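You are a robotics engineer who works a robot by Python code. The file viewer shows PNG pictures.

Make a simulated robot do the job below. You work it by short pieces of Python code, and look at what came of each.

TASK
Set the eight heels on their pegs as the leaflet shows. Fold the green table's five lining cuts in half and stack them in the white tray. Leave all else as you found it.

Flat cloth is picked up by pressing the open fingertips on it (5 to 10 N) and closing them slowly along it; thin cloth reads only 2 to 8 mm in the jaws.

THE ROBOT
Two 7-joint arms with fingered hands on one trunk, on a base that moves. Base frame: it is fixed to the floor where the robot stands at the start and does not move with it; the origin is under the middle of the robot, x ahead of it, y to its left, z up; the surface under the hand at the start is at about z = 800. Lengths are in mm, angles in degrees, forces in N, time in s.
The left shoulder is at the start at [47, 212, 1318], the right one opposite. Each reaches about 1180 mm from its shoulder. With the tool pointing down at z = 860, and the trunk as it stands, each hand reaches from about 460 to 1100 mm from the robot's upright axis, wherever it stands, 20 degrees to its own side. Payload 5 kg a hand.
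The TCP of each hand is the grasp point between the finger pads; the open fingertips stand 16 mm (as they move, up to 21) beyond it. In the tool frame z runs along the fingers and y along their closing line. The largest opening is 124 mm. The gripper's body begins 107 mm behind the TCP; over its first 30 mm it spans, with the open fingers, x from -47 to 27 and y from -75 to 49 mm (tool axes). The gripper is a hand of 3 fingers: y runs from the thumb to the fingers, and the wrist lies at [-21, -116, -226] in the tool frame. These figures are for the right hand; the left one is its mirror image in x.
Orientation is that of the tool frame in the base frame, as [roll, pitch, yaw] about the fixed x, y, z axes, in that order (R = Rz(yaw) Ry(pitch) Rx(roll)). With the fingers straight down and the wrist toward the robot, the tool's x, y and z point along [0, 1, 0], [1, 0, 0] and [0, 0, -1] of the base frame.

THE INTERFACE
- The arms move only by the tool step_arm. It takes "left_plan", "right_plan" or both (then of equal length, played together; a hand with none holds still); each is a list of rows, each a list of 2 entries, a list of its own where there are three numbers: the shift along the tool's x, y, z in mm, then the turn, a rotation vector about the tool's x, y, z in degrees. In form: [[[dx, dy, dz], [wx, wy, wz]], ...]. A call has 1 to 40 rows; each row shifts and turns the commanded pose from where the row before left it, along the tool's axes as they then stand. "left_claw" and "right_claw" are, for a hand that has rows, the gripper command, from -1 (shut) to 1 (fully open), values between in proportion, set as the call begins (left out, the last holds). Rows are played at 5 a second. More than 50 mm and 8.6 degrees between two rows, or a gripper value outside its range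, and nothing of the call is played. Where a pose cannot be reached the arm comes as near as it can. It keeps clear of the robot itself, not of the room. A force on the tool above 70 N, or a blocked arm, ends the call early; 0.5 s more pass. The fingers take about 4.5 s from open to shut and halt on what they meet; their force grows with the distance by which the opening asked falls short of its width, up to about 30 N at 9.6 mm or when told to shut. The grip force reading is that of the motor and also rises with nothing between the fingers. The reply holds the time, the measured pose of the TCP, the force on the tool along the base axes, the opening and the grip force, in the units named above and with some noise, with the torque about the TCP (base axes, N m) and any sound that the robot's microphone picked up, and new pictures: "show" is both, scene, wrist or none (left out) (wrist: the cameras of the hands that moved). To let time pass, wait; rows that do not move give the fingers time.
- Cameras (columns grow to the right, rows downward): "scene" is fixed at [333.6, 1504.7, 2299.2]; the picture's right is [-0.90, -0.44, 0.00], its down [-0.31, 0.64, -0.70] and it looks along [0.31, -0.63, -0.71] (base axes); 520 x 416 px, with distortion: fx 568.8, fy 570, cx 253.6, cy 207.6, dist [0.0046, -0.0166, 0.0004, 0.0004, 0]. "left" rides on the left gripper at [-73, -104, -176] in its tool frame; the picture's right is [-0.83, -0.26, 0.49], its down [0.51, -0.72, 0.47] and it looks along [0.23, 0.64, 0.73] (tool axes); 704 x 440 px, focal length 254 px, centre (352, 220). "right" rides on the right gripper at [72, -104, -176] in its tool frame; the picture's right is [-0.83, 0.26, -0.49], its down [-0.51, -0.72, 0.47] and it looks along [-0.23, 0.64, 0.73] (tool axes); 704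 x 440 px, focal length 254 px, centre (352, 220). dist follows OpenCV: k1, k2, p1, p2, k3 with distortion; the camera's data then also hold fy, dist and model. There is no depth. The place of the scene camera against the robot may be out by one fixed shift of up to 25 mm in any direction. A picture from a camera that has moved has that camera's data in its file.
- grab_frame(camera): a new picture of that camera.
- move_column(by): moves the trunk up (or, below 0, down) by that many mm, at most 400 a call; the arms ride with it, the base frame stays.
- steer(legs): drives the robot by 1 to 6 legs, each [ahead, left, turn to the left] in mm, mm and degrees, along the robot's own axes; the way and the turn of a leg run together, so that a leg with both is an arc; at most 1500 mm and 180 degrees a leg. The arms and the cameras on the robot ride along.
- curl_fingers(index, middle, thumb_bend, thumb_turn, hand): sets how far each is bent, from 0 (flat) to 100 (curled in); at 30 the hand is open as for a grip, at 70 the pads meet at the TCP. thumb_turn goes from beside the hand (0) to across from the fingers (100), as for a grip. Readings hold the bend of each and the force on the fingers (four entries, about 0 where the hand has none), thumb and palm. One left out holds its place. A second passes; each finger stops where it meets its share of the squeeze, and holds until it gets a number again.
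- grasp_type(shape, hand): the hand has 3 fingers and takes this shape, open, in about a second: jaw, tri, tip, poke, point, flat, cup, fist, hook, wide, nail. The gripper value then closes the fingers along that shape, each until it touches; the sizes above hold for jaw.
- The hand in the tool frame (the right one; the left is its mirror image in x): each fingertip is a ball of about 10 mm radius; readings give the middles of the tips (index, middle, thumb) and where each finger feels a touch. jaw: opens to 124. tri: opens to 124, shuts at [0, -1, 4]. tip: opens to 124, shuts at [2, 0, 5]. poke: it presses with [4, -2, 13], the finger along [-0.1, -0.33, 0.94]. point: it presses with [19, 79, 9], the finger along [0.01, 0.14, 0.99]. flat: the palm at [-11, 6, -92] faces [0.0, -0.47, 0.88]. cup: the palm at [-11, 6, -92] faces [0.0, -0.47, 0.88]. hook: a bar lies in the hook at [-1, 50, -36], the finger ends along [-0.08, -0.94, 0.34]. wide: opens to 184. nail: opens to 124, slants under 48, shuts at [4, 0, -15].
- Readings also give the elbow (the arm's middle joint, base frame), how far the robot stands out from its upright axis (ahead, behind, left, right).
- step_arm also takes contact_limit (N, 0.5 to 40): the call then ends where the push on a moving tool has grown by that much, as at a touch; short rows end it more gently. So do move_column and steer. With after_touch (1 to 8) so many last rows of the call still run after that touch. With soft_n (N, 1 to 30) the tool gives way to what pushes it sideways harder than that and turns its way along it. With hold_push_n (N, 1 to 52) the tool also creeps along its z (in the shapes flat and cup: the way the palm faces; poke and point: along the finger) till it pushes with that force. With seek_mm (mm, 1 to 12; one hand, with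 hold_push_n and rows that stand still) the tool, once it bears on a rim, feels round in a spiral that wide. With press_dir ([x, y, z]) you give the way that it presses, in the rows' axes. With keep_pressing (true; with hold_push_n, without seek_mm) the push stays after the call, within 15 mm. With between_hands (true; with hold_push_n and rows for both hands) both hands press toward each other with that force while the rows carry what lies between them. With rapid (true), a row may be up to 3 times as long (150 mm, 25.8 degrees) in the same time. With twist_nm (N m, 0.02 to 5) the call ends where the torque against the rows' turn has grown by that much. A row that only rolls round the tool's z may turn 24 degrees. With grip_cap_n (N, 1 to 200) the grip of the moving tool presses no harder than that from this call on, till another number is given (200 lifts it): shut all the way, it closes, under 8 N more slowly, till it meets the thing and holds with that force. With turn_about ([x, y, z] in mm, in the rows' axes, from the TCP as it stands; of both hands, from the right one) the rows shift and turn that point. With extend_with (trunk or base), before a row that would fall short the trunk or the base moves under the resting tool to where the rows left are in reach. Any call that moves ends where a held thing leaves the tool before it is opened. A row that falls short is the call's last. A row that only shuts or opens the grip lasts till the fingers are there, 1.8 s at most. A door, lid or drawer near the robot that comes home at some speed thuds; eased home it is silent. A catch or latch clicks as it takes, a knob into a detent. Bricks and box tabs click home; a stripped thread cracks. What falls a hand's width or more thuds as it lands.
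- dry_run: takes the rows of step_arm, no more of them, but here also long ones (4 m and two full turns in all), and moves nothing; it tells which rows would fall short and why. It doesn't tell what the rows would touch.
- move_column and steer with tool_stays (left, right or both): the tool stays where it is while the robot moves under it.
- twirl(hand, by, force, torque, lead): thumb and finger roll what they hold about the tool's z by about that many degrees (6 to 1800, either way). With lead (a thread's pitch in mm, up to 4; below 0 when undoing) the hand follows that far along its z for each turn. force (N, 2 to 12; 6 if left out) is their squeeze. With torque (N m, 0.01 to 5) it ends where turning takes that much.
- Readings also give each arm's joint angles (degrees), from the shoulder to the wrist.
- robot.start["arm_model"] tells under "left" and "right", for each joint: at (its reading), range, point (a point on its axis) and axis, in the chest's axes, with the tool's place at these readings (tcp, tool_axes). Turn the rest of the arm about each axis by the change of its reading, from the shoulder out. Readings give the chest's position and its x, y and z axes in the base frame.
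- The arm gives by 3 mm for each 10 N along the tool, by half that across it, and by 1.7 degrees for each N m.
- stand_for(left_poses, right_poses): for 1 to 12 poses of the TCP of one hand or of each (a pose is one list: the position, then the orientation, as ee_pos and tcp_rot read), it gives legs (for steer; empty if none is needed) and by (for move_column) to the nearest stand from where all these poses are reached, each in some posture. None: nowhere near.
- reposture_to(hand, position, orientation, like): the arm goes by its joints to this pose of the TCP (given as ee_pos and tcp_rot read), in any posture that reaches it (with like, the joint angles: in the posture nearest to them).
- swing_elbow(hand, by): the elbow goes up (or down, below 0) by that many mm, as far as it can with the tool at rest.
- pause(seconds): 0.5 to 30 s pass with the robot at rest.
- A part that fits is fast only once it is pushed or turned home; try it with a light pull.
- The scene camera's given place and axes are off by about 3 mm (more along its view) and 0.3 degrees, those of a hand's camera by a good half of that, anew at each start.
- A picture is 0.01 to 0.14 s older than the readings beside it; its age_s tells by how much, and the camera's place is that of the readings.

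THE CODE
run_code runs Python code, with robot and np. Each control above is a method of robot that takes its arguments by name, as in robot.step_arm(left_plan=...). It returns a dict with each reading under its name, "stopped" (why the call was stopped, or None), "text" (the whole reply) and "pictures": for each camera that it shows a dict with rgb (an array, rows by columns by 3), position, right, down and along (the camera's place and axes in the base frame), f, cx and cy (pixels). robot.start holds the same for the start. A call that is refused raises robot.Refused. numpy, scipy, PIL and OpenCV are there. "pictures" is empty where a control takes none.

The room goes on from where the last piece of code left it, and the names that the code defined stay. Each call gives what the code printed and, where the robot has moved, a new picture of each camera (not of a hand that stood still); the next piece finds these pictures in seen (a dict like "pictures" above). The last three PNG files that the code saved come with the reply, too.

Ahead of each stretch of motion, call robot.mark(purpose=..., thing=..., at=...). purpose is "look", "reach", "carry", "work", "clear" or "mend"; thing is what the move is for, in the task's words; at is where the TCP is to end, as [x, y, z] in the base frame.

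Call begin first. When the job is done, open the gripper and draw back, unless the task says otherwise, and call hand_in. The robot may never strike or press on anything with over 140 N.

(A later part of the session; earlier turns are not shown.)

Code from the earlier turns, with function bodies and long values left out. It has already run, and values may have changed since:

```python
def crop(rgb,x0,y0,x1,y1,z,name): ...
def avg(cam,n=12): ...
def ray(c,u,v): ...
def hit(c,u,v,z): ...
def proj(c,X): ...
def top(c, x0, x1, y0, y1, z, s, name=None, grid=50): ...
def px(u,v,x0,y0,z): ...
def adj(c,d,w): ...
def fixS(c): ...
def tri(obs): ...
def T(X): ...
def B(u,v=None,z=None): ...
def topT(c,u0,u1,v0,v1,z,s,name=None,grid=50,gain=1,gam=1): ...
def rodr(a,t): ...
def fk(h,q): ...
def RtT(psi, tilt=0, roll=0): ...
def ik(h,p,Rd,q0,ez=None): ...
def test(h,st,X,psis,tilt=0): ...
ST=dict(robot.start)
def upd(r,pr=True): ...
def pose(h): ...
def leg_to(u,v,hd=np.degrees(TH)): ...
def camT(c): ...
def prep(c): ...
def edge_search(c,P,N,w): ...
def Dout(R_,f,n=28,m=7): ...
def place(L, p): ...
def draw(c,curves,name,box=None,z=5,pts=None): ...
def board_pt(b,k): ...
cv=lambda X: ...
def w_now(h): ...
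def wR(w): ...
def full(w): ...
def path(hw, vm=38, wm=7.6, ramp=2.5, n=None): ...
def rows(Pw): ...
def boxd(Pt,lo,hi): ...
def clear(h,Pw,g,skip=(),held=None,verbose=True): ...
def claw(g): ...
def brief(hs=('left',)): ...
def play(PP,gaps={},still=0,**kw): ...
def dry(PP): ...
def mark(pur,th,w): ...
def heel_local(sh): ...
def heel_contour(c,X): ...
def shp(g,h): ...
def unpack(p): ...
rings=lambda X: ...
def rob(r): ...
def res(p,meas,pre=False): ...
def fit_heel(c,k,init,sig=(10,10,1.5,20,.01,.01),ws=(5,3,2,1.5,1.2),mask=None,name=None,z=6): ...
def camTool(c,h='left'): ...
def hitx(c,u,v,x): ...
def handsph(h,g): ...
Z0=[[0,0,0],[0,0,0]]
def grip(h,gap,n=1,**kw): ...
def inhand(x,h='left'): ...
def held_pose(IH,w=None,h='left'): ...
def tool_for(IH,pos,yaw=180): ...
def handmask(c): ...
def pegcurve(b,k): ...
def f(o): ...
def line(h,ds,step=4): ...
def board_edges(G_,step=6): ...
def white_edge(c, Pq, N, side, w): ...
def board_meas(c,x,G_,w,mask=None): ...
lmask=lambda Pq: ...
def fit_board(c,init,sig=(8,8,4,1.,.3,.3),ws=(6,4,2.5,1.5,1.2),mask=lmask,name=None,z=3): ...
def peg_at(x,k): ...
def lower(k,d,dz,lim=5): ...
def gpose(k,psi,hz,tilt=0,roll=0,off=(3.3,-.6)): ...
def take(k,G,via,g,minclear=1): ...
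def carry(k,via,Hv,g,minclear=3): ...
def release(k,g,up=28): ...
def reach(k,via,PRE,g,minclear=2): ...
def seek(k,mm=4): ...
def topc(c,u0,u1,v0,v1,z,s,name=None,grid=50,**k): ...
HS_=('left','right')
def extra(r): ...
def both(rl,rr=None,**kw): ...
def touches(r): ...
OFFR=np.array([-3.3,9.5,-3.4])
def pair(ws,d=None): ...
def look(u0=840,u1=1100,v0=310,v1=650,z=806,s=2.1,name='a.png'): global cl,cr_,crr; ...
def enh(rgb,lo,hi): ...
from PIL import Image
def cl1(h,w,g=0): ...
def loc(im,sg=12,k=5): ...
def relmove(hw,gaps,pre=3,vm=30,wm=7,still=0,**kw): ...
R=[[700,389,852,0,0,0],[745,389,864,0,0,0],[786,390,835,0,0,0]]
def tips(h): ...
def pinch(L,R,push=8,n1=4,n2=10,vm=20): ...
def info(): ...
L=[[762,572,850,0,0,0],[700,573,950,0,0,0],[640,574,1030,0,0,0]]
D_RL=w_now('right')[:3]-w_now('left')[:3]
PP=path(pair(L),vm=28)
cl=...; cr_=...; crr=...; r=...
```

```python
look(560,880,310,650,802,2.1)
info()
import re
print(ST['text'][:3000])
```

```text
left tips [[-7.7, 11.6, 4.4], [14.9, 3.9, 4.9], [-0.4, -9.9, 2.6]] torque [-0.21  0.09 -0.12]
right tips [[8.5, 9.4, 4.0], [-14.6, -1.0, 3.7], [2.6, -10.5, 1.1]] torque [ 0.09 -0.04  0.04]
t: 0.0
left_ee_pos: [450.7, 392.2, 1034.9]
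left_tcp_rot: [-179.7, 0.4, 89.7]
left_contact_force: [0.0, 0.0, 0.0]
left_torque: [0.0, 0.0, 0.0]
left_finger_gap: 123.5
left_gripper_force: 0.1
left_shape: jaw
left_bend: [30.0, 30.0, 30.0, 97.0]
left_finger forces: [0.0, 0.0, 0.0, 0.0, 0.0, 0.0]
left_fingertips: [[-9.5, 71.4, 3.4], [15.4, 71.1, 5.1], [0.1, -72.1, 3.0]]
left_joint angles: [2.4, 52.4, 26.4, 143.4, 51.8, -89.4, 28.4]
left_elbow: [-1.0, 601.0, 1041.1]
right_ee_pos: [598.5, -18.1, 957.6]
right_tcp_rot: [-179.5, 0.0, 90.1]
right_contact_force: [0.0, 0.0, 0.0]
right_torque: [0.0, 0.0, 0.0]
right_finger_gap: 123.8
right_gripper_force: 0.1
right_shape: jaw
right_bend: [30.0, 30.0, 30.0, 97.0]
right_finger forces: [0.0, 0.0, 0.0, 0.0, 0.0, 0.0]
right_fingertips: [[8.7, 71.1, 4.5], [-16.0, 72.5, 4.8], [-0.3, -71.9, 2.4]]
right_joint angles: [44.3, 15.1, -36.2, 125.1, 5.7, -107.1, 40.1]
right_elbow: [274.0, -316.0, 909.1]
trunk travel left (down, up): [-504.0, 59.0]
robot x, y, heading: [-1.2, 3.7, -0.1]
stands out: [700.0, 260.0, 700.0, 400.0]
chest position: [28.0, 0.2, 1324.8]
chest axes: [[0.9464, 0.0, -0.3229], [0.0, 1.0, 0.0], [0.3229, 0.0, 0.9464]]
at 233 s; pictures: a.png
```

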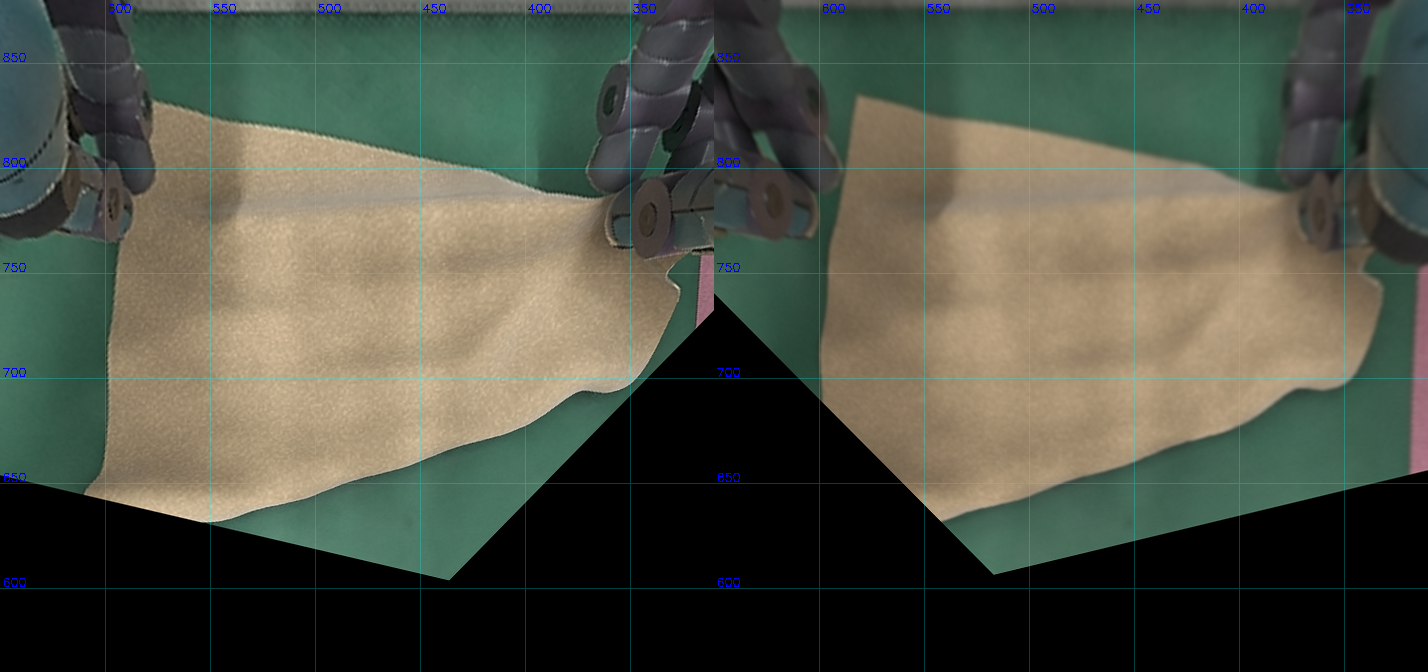

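```python
L=[[775,563,845,-7,-0.5,0],[780,561,825,-9,-0.5,0]]
PP=path({'left':L},vm=7,wm=2.5);clear('left',PP['left'],60);r=dry(PP)
if 'every row is in reach' in r['text']:
    mark('mend','tan lining cut',[780,561,817])
    r=play(PP,gaps={'left':60},still=0);info()
    TQ0={h:T(np.array(ST[h+'_torque'],float)) for h in HS_};F0={h:T(np.array(ST[h+'_contact_force'],float)) for h in HS_}
    r=upd(robot.step_arm(left_plan=[Z0]*5,hold_push_n=8));brief(['left']);info()
    def lever(h):
        tq=T(np.array(ST[h+'_torque'],float))-TQ0[h];F=T(np.array(ST[h+'_contact_force'],float))-F0[h]
        return np.round([F[2],-tq[1]/F[2]*1000,tq[0]/F[2]*1000],1)
    print(lever('left'))
```

```text
left 11 rows; ik err 0.0; q [ 39.  22. -34. 110.  13. -81.  30.] hand-table 9@11; hand-tray 20@11;
every row is in reach
left fingertips at the last pose, as now bent (base frame): [[899.0, 339.0, 820.0], [906.0, 362.0, 820.0], [889.0, 353.0, 822.0]]
t 235.4 left [779.9 561.2 824.6  -8.9  -0.5   0. ] F [ 1.1  1.  -1.3] gap 58.6 grip 0.0 ff [0.0, 0.0, 0.0, 0.0, 0.0, 0.0] q [ 39.  22. -33. 110.  13. -81.  30.] el [343. 861. 908.]
["left joints allow a turn about the tool's z of: [220.0, -40.0]"]
left tips [[-9.4, 39.1, 4.5], [16.1, 38.7, 5.8], [-0.1, -41.2, 2.6]] torque [-0.21  0.09 -0.12]
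right tips [[8.5, 9.4, 4.0], [-14.6, -1.0, 3.7], [2.6, -10.5, 1.1]] torque [ 0.09 -0.04  0.03]
t 237.0 left [780.3 561.1 815.6  -8.9  -0.1  -0.1] F [ 0.6  1.2 10.8] gap 60.0 grip 0.0 ff [0.0, 0.1, 0.0, 0.0, 0.6, 0.1] q [ 38.  22. -33. 110.  13. -80.  30.] el [339. 860. 906.]
left tips [[-9.4, 39.1, 4.5], [16.1, 38.7, 5.8], [0.0, -40.5, 3.7]] torque [-0.2   0.18 -0.15]
right tips [[8.5, 9.4, 4.0], [-14.6, -1.0, 3.7], [2.6, -10.5, 1.1]] torque [ 0.05 -0.01  0.02]
[12.1 -7.   0.8]
at 237 s; pictures: scene, left
```

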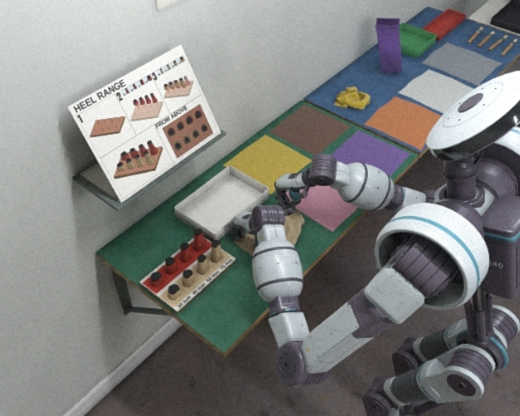

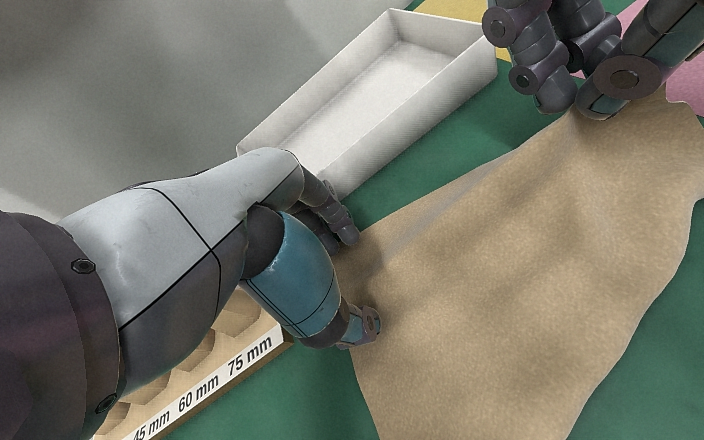

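```python
def closerows(n=11,dz=(.1,.1,.2,.3,.4,.5,.5,.6,.6,.5,.3,.05)): return [[[0,0,d],[0,0,0]] for d in dz]+[Z0]*2
r=upd(robot.step_arm(left_plan=closerows(),left_claw=-1,hold_push_n=8,grip_cap_n=22));brief(['left']);info();extra(r)
look(560,880,310,650,802,2.1)
```

```text
t 241.5 left [782.1 561.5 815.7  -8.8  -0.   -0.1] F [3.9 2.4 9. ] gap 3.5 grip 22.1 ff [0.0, 0.1, 0.0, 0.0, 0.0, 0.0] q [ 38.  22. -33. 109.  13. -80.  30.] el [339. 860. 906.]
left tips [[-8.8, 11.3, 4.0], [15.3, 4.0, 3.9], [-1.9, -7.3, 1.1]] torque [-0.24  0.02 -0.09]
right tips [[8.5, 9.4, 4.0], [-14.6, -1.0, 3.7], [2.6, -10.5, 1.1]] torque [ 0.07 -0.08  0.03]
at 243 s; pictures: scene, left, a.png
```

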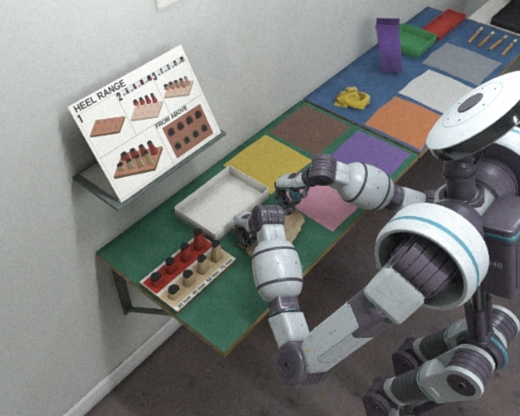

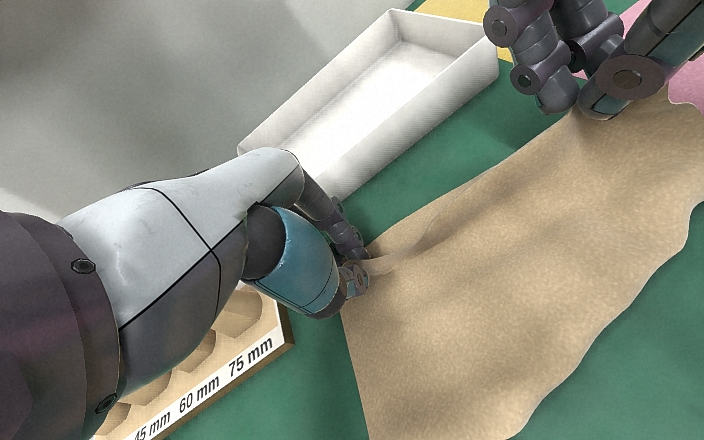

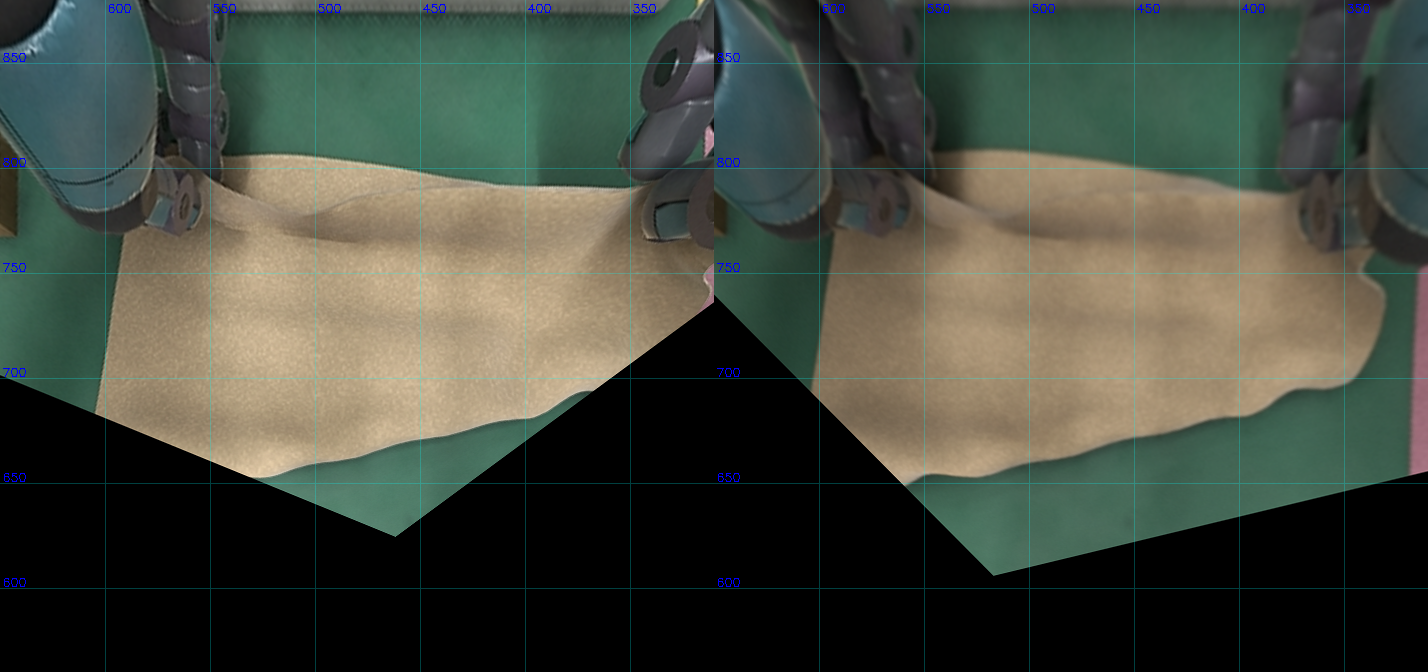

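```python
L=[[768,564,865,-6,0,0],[705,570,950,-2,0,0],[640,574,1015,0,0,0]]
R=[[750,390,885,0,0,0],[700,391,962,0,0,0],[637,393,1025,0,0,0]]
PP=path({'left':L,'right':R},vm=28)
for h in PP: clear(h,PP[h],0)
mark('mend','tan lining cut',L[-1])
r=play(PP,still=3)
def stereo(n=2,name='b.png'):
    global cl,crr,cr_
    cl=camT(avg('left',n));crr=camT(avg('right',n));cr_=adj(crr,-OFFR,np.zeros(3))
    Image.fromarray(np.vstack([cl['rgb'],crr['rgb']]).astype(np.uint8)).resize((1408,1760),Image.BICUBIC).save(name)
def tr2(nm,pl,pr):
    p,e=tri([(cl,(pl[0]/2,pl[1]/2)),(cr_,(pr[0]/2,(pr[1]-880)/2))]);print(nm,p.round(1),e);return p
stereo()
```

```text
left 12 rows; ik err 0.0; q [  49.   30.  -38.  139.   20. -113.   52.] hand-table -0@0; hand-tray 34@0;
right 12 rows; ik err 0.0; q [  51.   33.  -40.  140.   24. -113.   56.] 
t 246.5 left [ 639.8  573.2 1010.7   -0.4   -0.5    0.1] F [ 1.2  1.2 -1.8] gap 2.3 grip 21.8 ff [0.0, 0.1, 0.0, 0.0, 0.0, 0.0] q [  44.   24.  -33.  139.   16. -115.   44.] el [375. 879. 932.]
t 246.5 right [ 637.6  392.3 1023.9   -0.1   -0.1    0.1] F [ 0.2 -0.1 -0.2] gap 2.6 grip 21.9 ff [0.0, 0.1, 0.0, 0.0, 0.1, 0.0] q [  48.   29.  -35.  140.   20. -115.   50.] el [395.  63. 958.]
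["left joints allow a turn about the tool's z of: [260.0, 0.0]", "right joints allow a turn about the tool's z of: [0.0, -260.0]"]
at 247 s; pictures: scene, right, left, b.png
```

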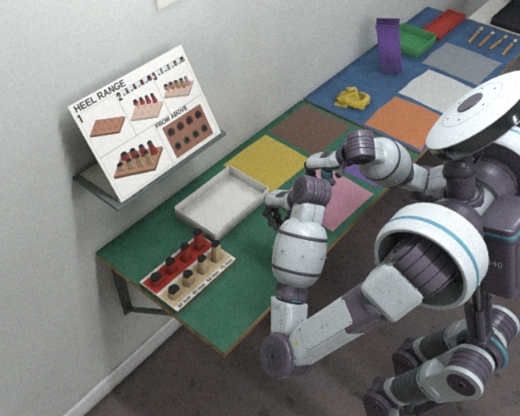

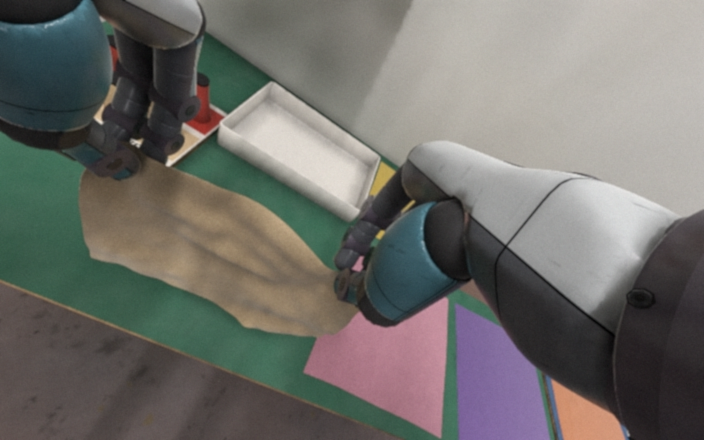

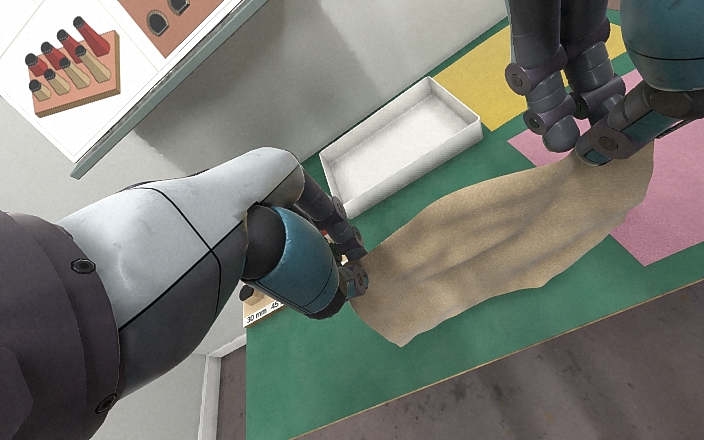

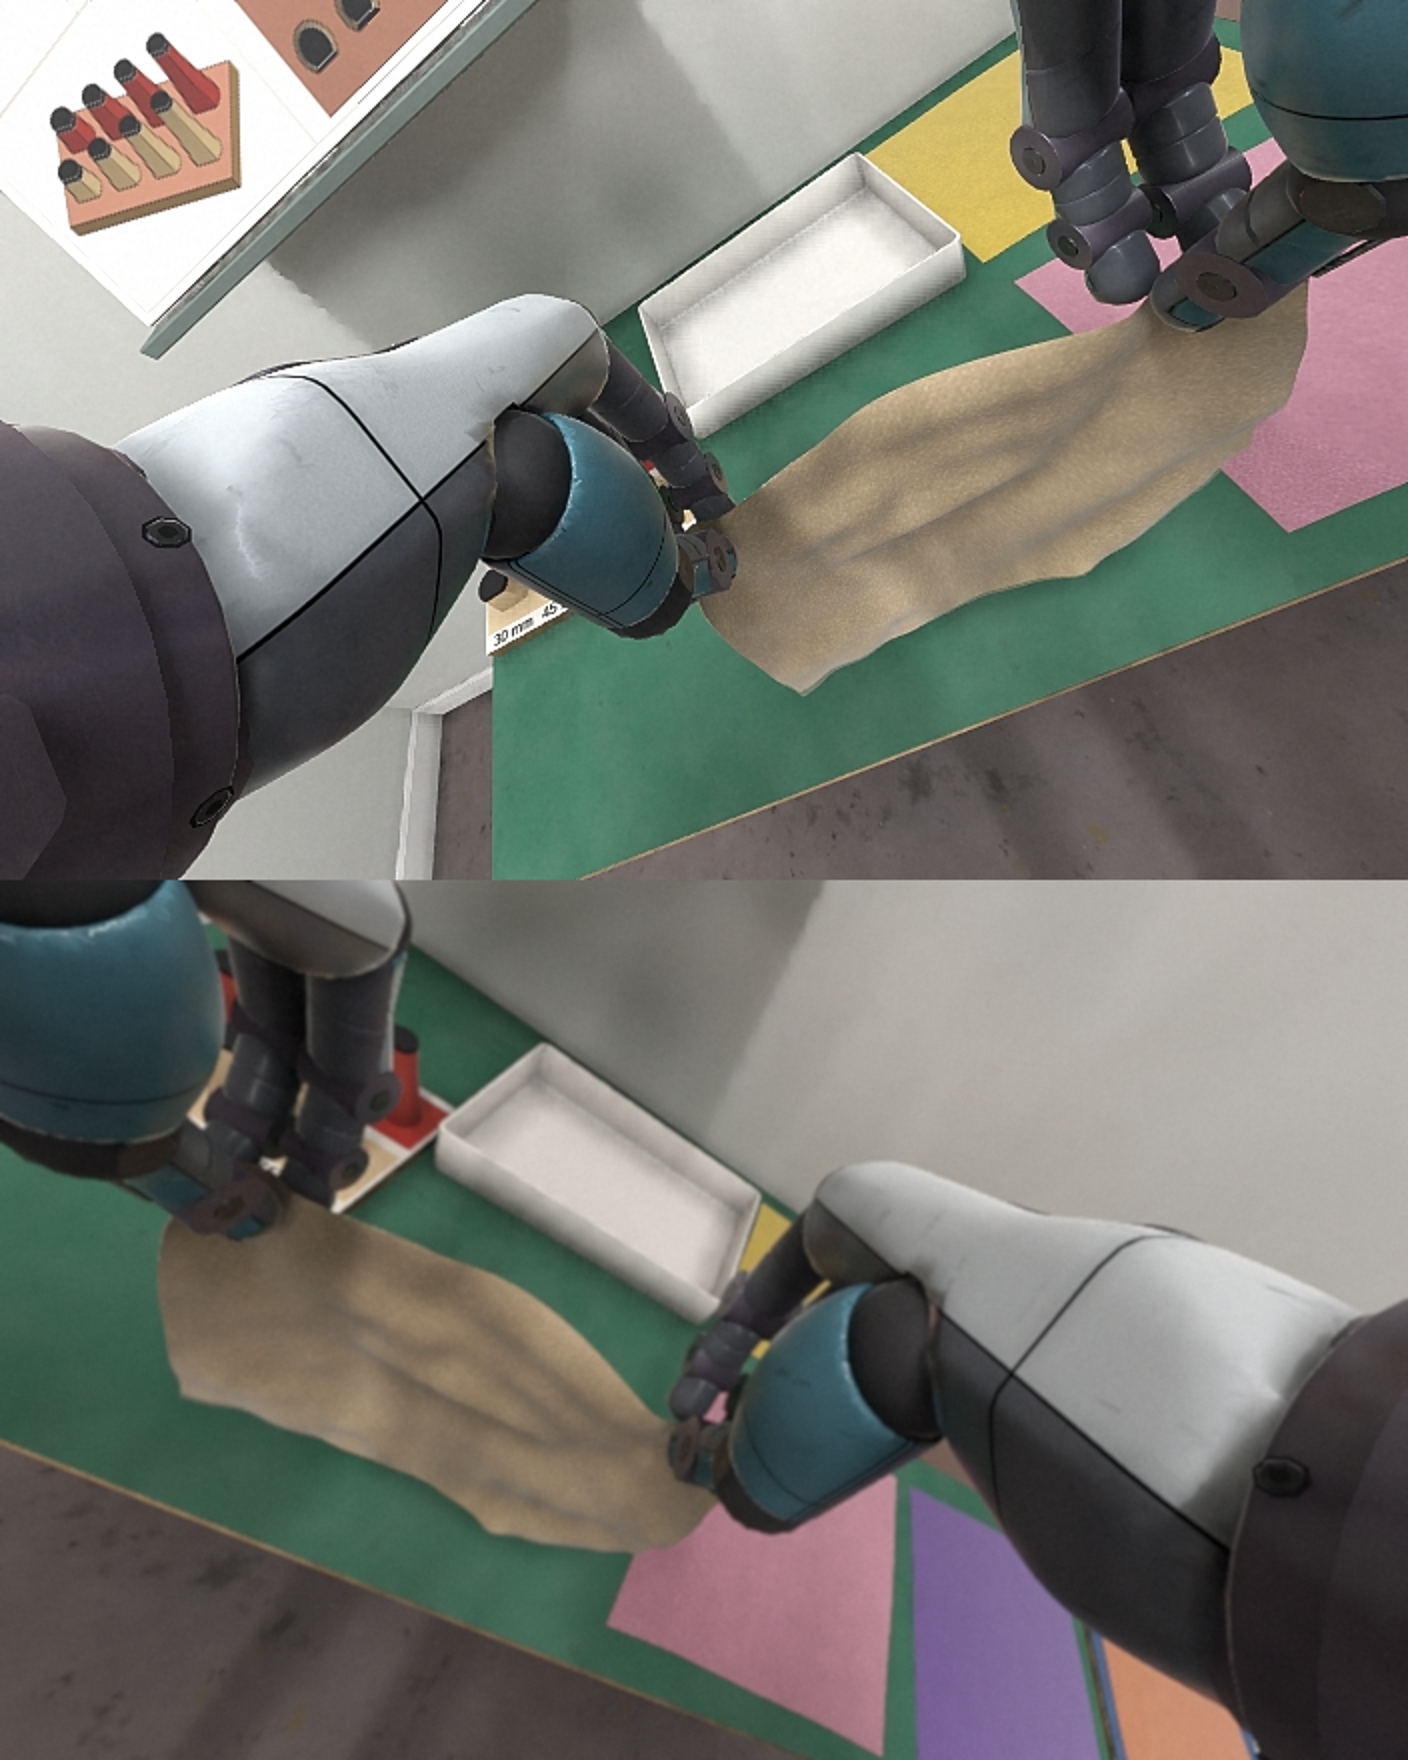

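```python
stereo(6,'c.png')
tr2('BL',(805,693),(182,1394));tr2('kink',(1085,573),(488,1533));tr2('R',(1288,405),(675,1545))
crop(enh(cl['rgb'],50,200),330,100,690,370,4,'a.png');crop(enh(crr['rgb'],50,200),60,130,400,360,4,'b.png')
cs=avg('scene',8);crop(cs['rgb'],230,150,380,300,8,'c.png')
```

```text
BL [608.2 604.  849.3] [0.28, 0.35]
kink [610.5 425.8 824.2] [1.01, 0.89]
R [625.4 331.8 905.1] [5.64, 4.09]
at 257 s; pictures: a.png, b.png, c.png
```

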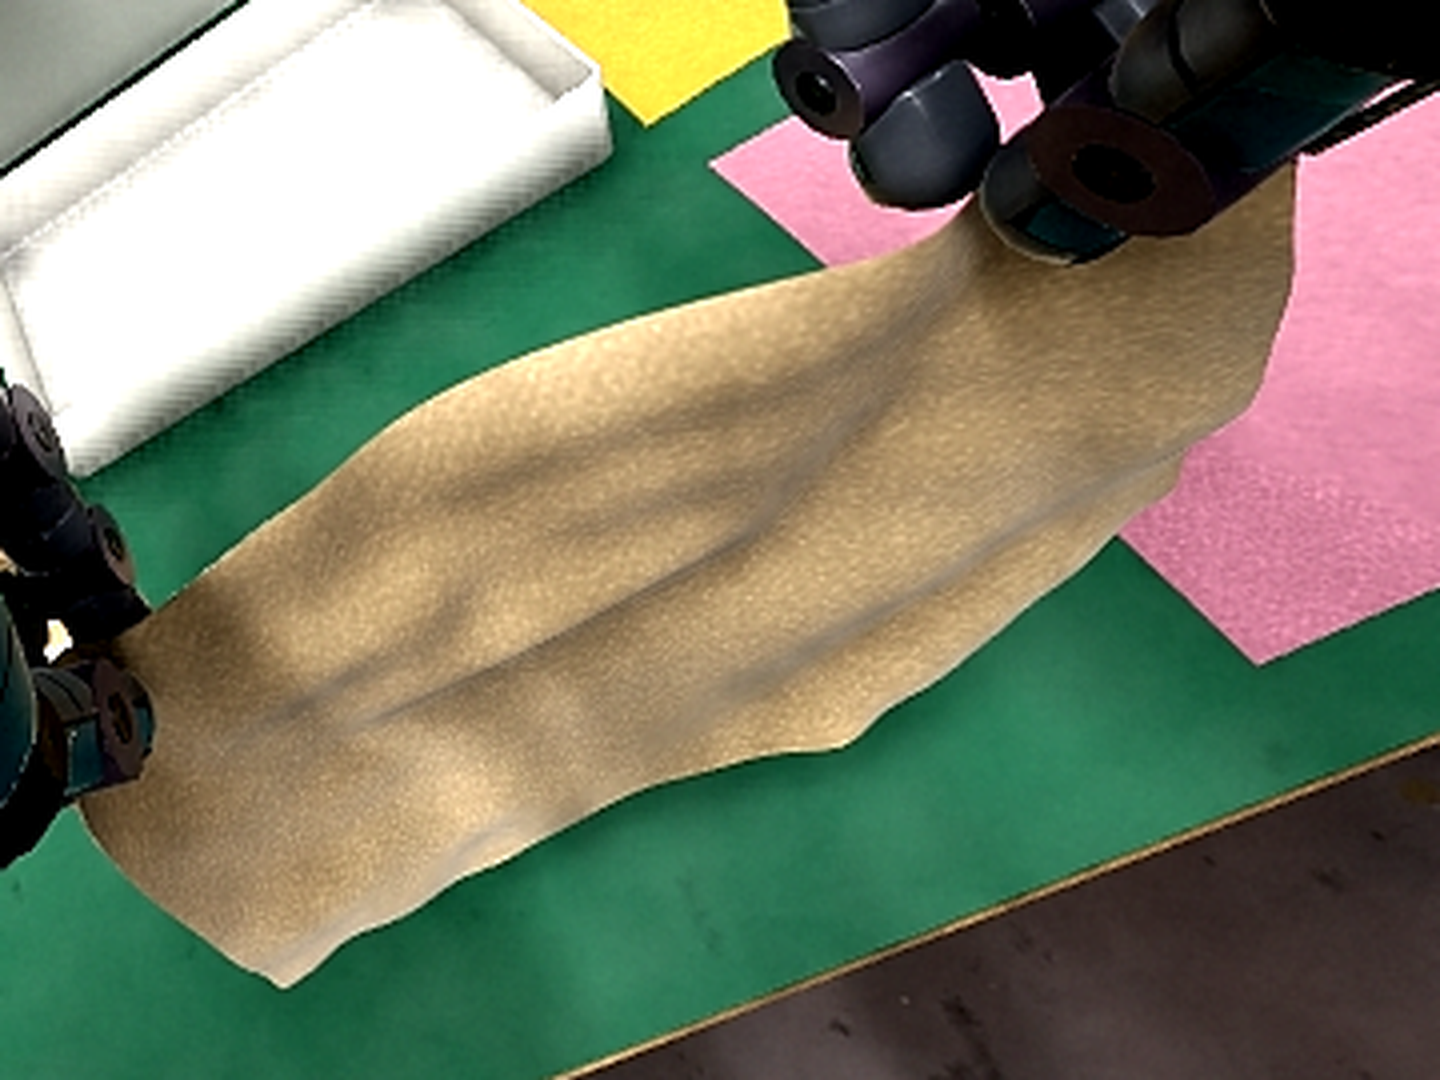

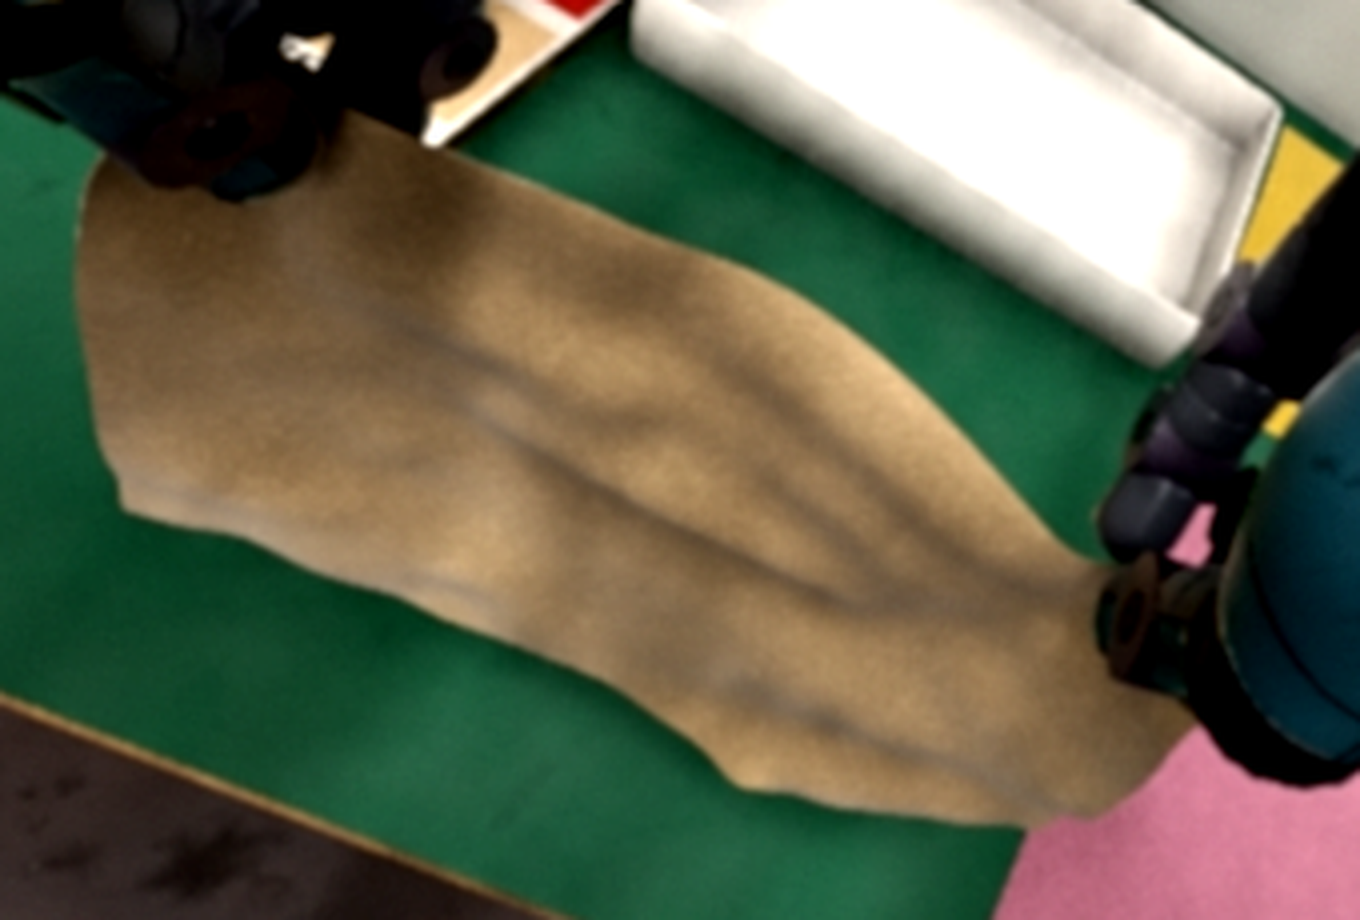

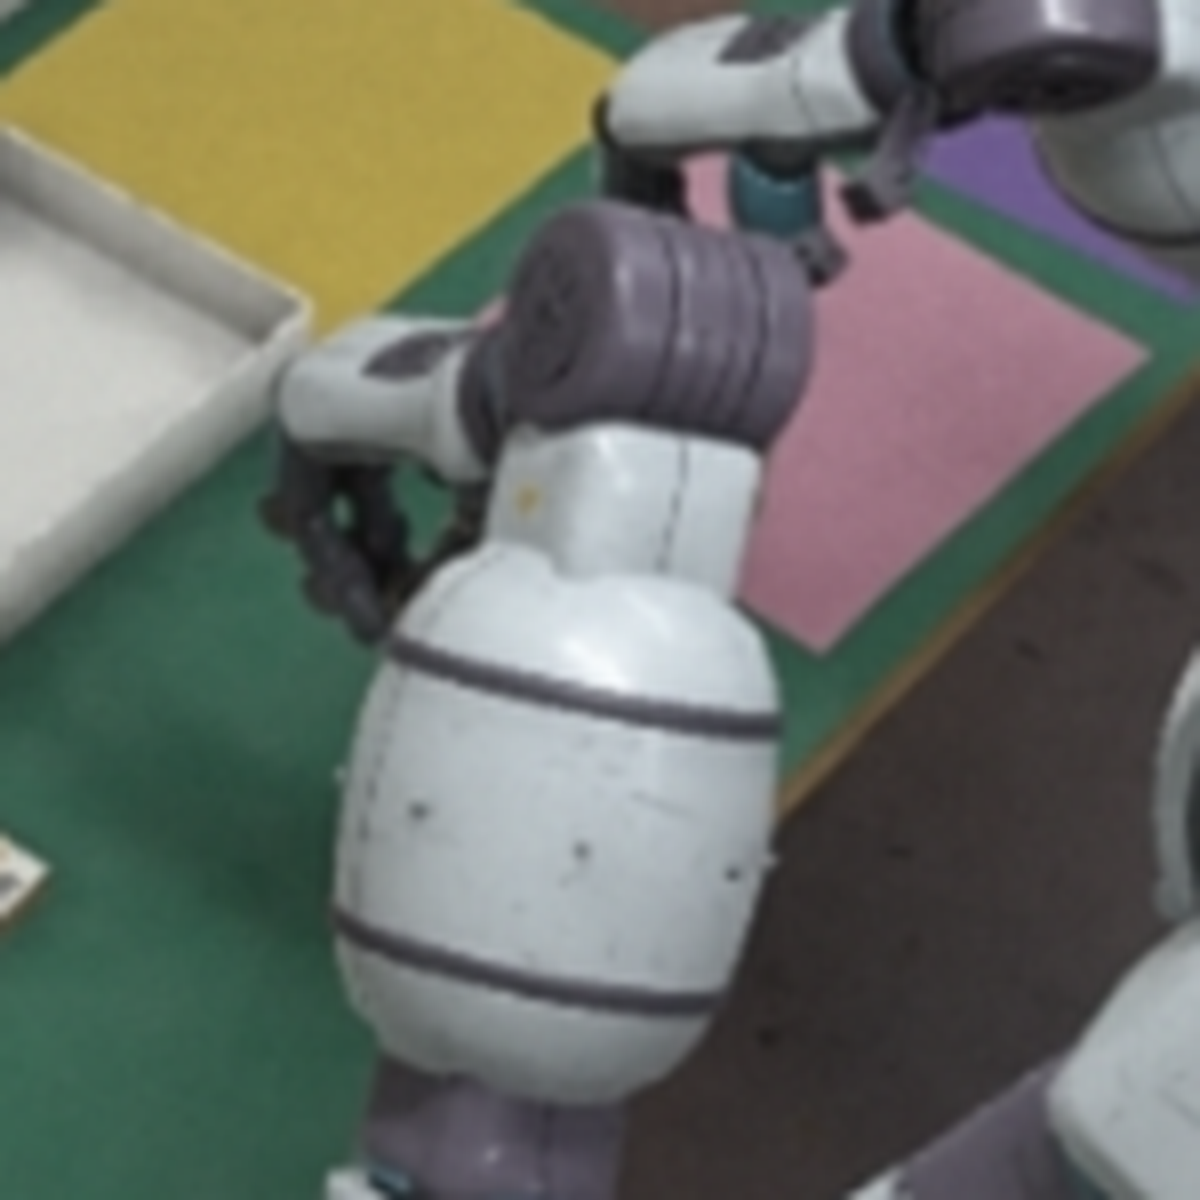

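```python
stereo(4,'c.png')
from PIL import ImageDraw
im=Image.fromarray(np.vstack([enh(cl['rgb'],30,230),enh(crr['rgb'],30,230)]).astype(np.uint8)).resize((1408,1760),Image.BICUBIC);d=ImageDraw.Draw(im)
for c,oy in((cl,0),(cr_,880)):
    for u,col in((612,'red'),(640,'blue')):
        for z in(1000,950,900,860,820):
            x,y=np.ravel(proj(c,np.array([u,352.,z])))[:2];d.ellipse([2*x-3,2*y+oy-3,2*x+3,2*y+oy+3],fill=col);d.text((2*x+5,2*y+oy),str(z),fill=col)
im.save('c.png')
```

```text
at 262 s; pictures: c.png
```

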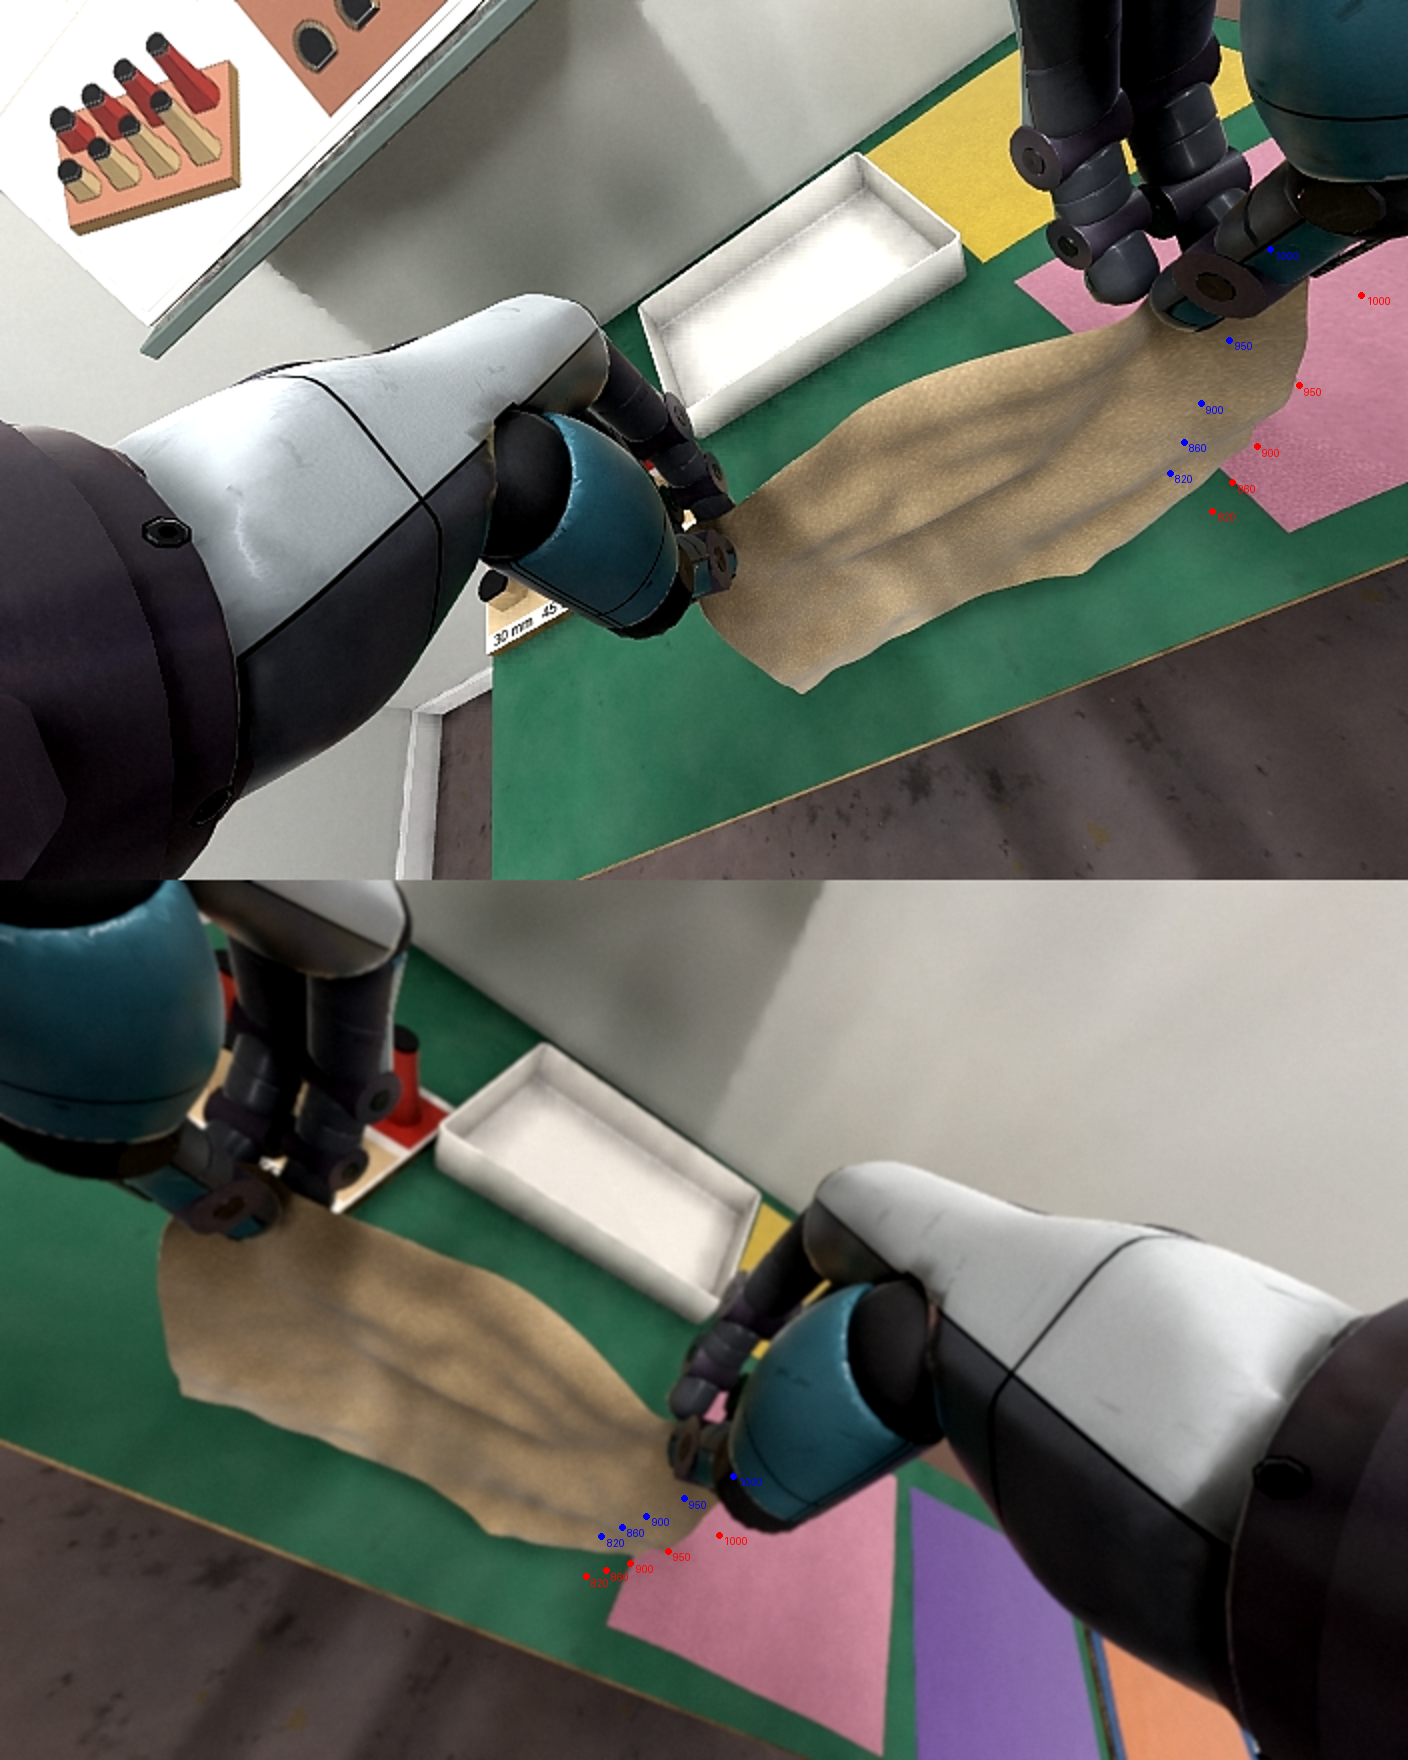

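```python
L=[[622,574,966,0,-4,0],[660,574,940,0,-3,0],[715,574,882,0,-1,0],[752,574,838,0,0,0],[765,574,823,0,0,0]]
R=[[624,392,1002,0,-4,0],[662,392,976,0,-3,0],[722,392,915,0,-1,0],[772,392,858,0,0,0],[803,392,824,0,0,0]]
PP=path({'left':L,'right':R},vm=22)
for h in PP: clear(h,PP[h],0)
print(np.linalg.norm(PP['left'][:,:3]-(PP['right'][:,:3]-OFFR),axis=1).round())
r=dry(PP)
```

```text
left 17 rows; ik err 0.0; q [ 42.  29. -42. 113.  11. -83.  47.] hand-table 7@17;
right 17 rows; ik err 0.0; q [ 49.  32. -47. 108.  16. -80.  50.] hand-table 8@17; hand-tray 17@17;
[191. 191. 193. 195. 196. 196. 196. 196. 196. 195. 195. 195. 195. 194. 194. 195. 196. 196.]
every row is in reach
left fingertips at the last pose, as now bent (base frame): [[893.0, 354.0, 818.0], [892.0, 380.0, 819.0], [878.0, 366.0, 822.0]]
right fingertips at the last pose, as now bent (base frame): [[887.0, 187.0, 821.0], [871.0, 166.0, 822.0], [866.0, 185.0, 824.0]]
at 266 s; pictures: scene
```

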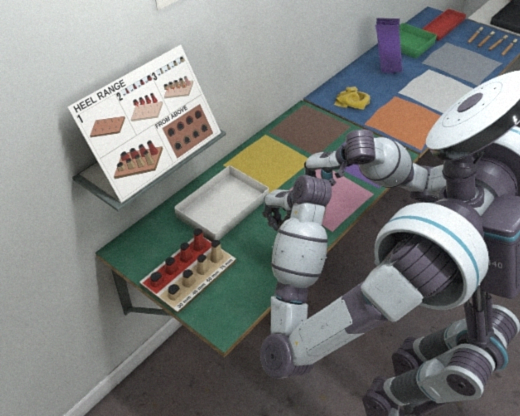

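```python
mark('mend','tan lining cut',L[-1])
r=play(PP,still=0)
look(560,900,310,650,802,2.1)
```

```text
t 269.8 left [764.4 575.2 822.6   0.1  -0.1   0.1] F [ 1.4  1.1 -1.6] gap 2.3 grip 22.0 ff [0.0, 0.1, 0.0, 0.0, 0.1, 0.1] q [ 39.  25. -36. 113.   9. -84.  41.] el [337. 880. 913.]
t 269.8 right [803.1 391.9 824.9   0.2   0.2  -0.3] F [-0.  -0.3 -0.2] gap 1.7 grip 22.0 ff [0.1, 0.1, 0.0, 0.0, 0.1, 0.0] q [ 47.  30. -44. 108.  14. -81.  47.] el [386.  60. 954.]
["left joints allow a turn about the tool's z of: [230.0, -40.0]", "right joints allow a turn about the tool's z of: [60.0, -230.0]"]
at 271 s; pictures: scene, right, left, a.png
```

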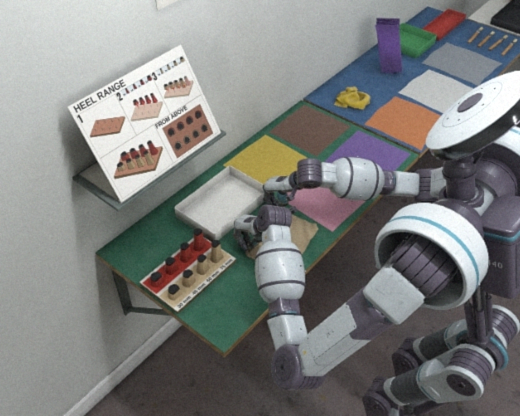

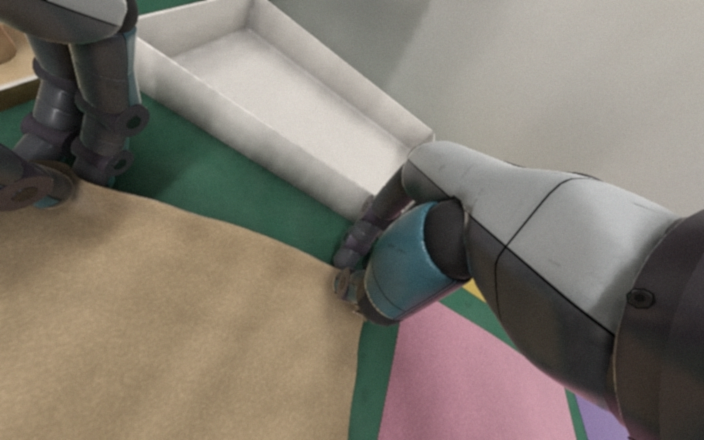

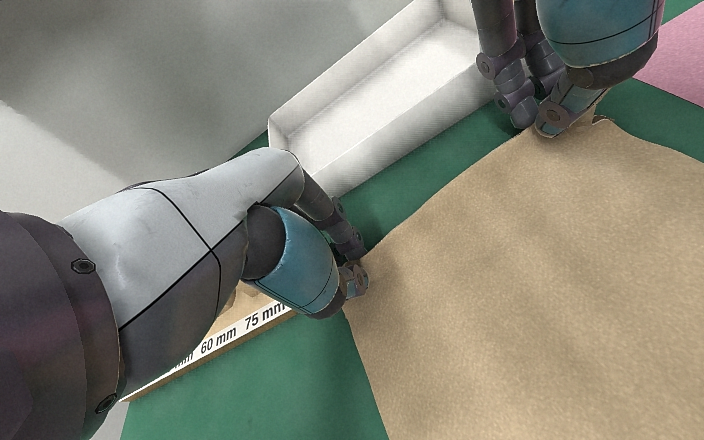

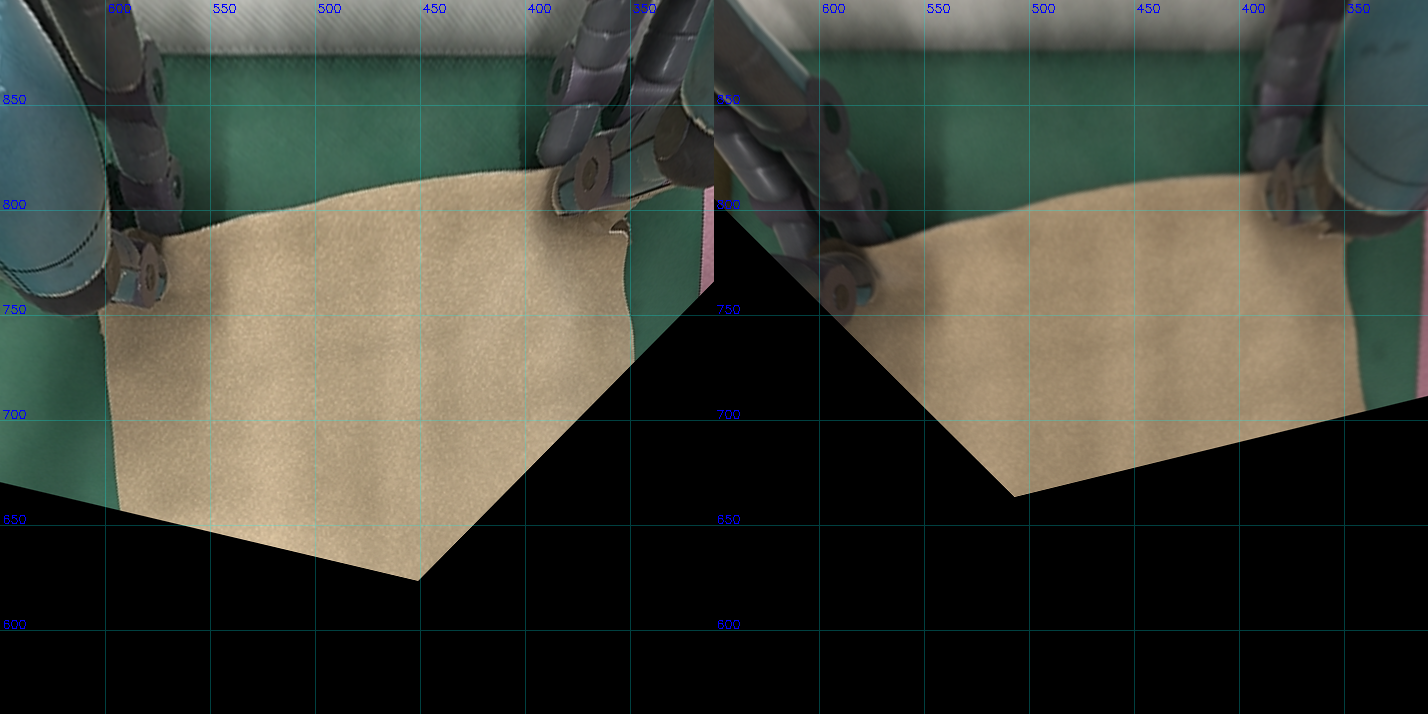

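```python
wl,wr=w_now('left'),w_now('right');n=11
A=np.array([[wl[0]+27*max(0,(i-1))/(n-1),575,822.6+(818.3-822.6)*min(1,i/1.5),0,0,0] for i in range(n+1)]);A[0]=wl
Bq=np.array([[wr[0]-17*max(0,(i-2))/(n-2),392,825+3*i/n,0,0,0] for i in range(n+1)]);Bq[0]=wr
def pathfrom(st,hw,**k):
    global w_now
    old=w_now;w_now=lambda h:np.array(st[h],float)
    try: return path(hw,**k)
    finally: w_now=old
P2=pathfrom({'left':A[-1],'right':Bq[-1]},{'left':[[786,574,850,0,0,0],[735,570,872,0,-.5,0]],'right':[[778,391,850,0,0,0],[735,386,868,0,-.5,0]]},vm=24)
PP={'left':np.vstack([A,P2['left'][1:]]),'right':np.vstack([Bq,P2['right'][1:]])}
for h in PP: clear(h,PP[h],60)
mark('mend','tan lining cut',[735,570,872])
r=play(PP,gaps={'left':60,'right':60},still=0)
look(560,900,310,650,802,2.1)
```

```text
left 18 rows; ik err 0.0; q [ 39.  25. -36. 120.  10. -92.  42.] hand-table 2@2; hand-tray 9@11;
right 18 rows; ik err 0.0; q [ 44.  33. -42. 120.  15. -89.  50.] hand-tray 1@1; hand-table 9@0;
t 275.8 left [735.2 570.2 871.6   0.2  -0.4   0.1] F [ 1.6  1.3 -1.7] gap 58.3 grip 0.1 ff [0.0, 0.0, 0.1, 0.0, 0.0, 0.1] q [ 39.  25. -36. 120.  10. -92.  42.] el [341. 883. 916.]
t 275.8 right [735.3 386.4 868.6   0.1  -0.6   0.3] F [-0.3 -0.4 -0.7] gap 56.8 grip 0.1 ff [0.0, 0.1, 0.1, 0.0, 0.0, 0.1] q [ 44.  33. -42. 120.  16. -89.  50.] el [362.  34. 956.]
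["left joints allow a turn about the tool's z of: [240.0, -40.0]", "right joints allow a turn about the tool's z of: [40.0, -240.0]"]
at 276 s; pictures: scene, right, left, a.png
```

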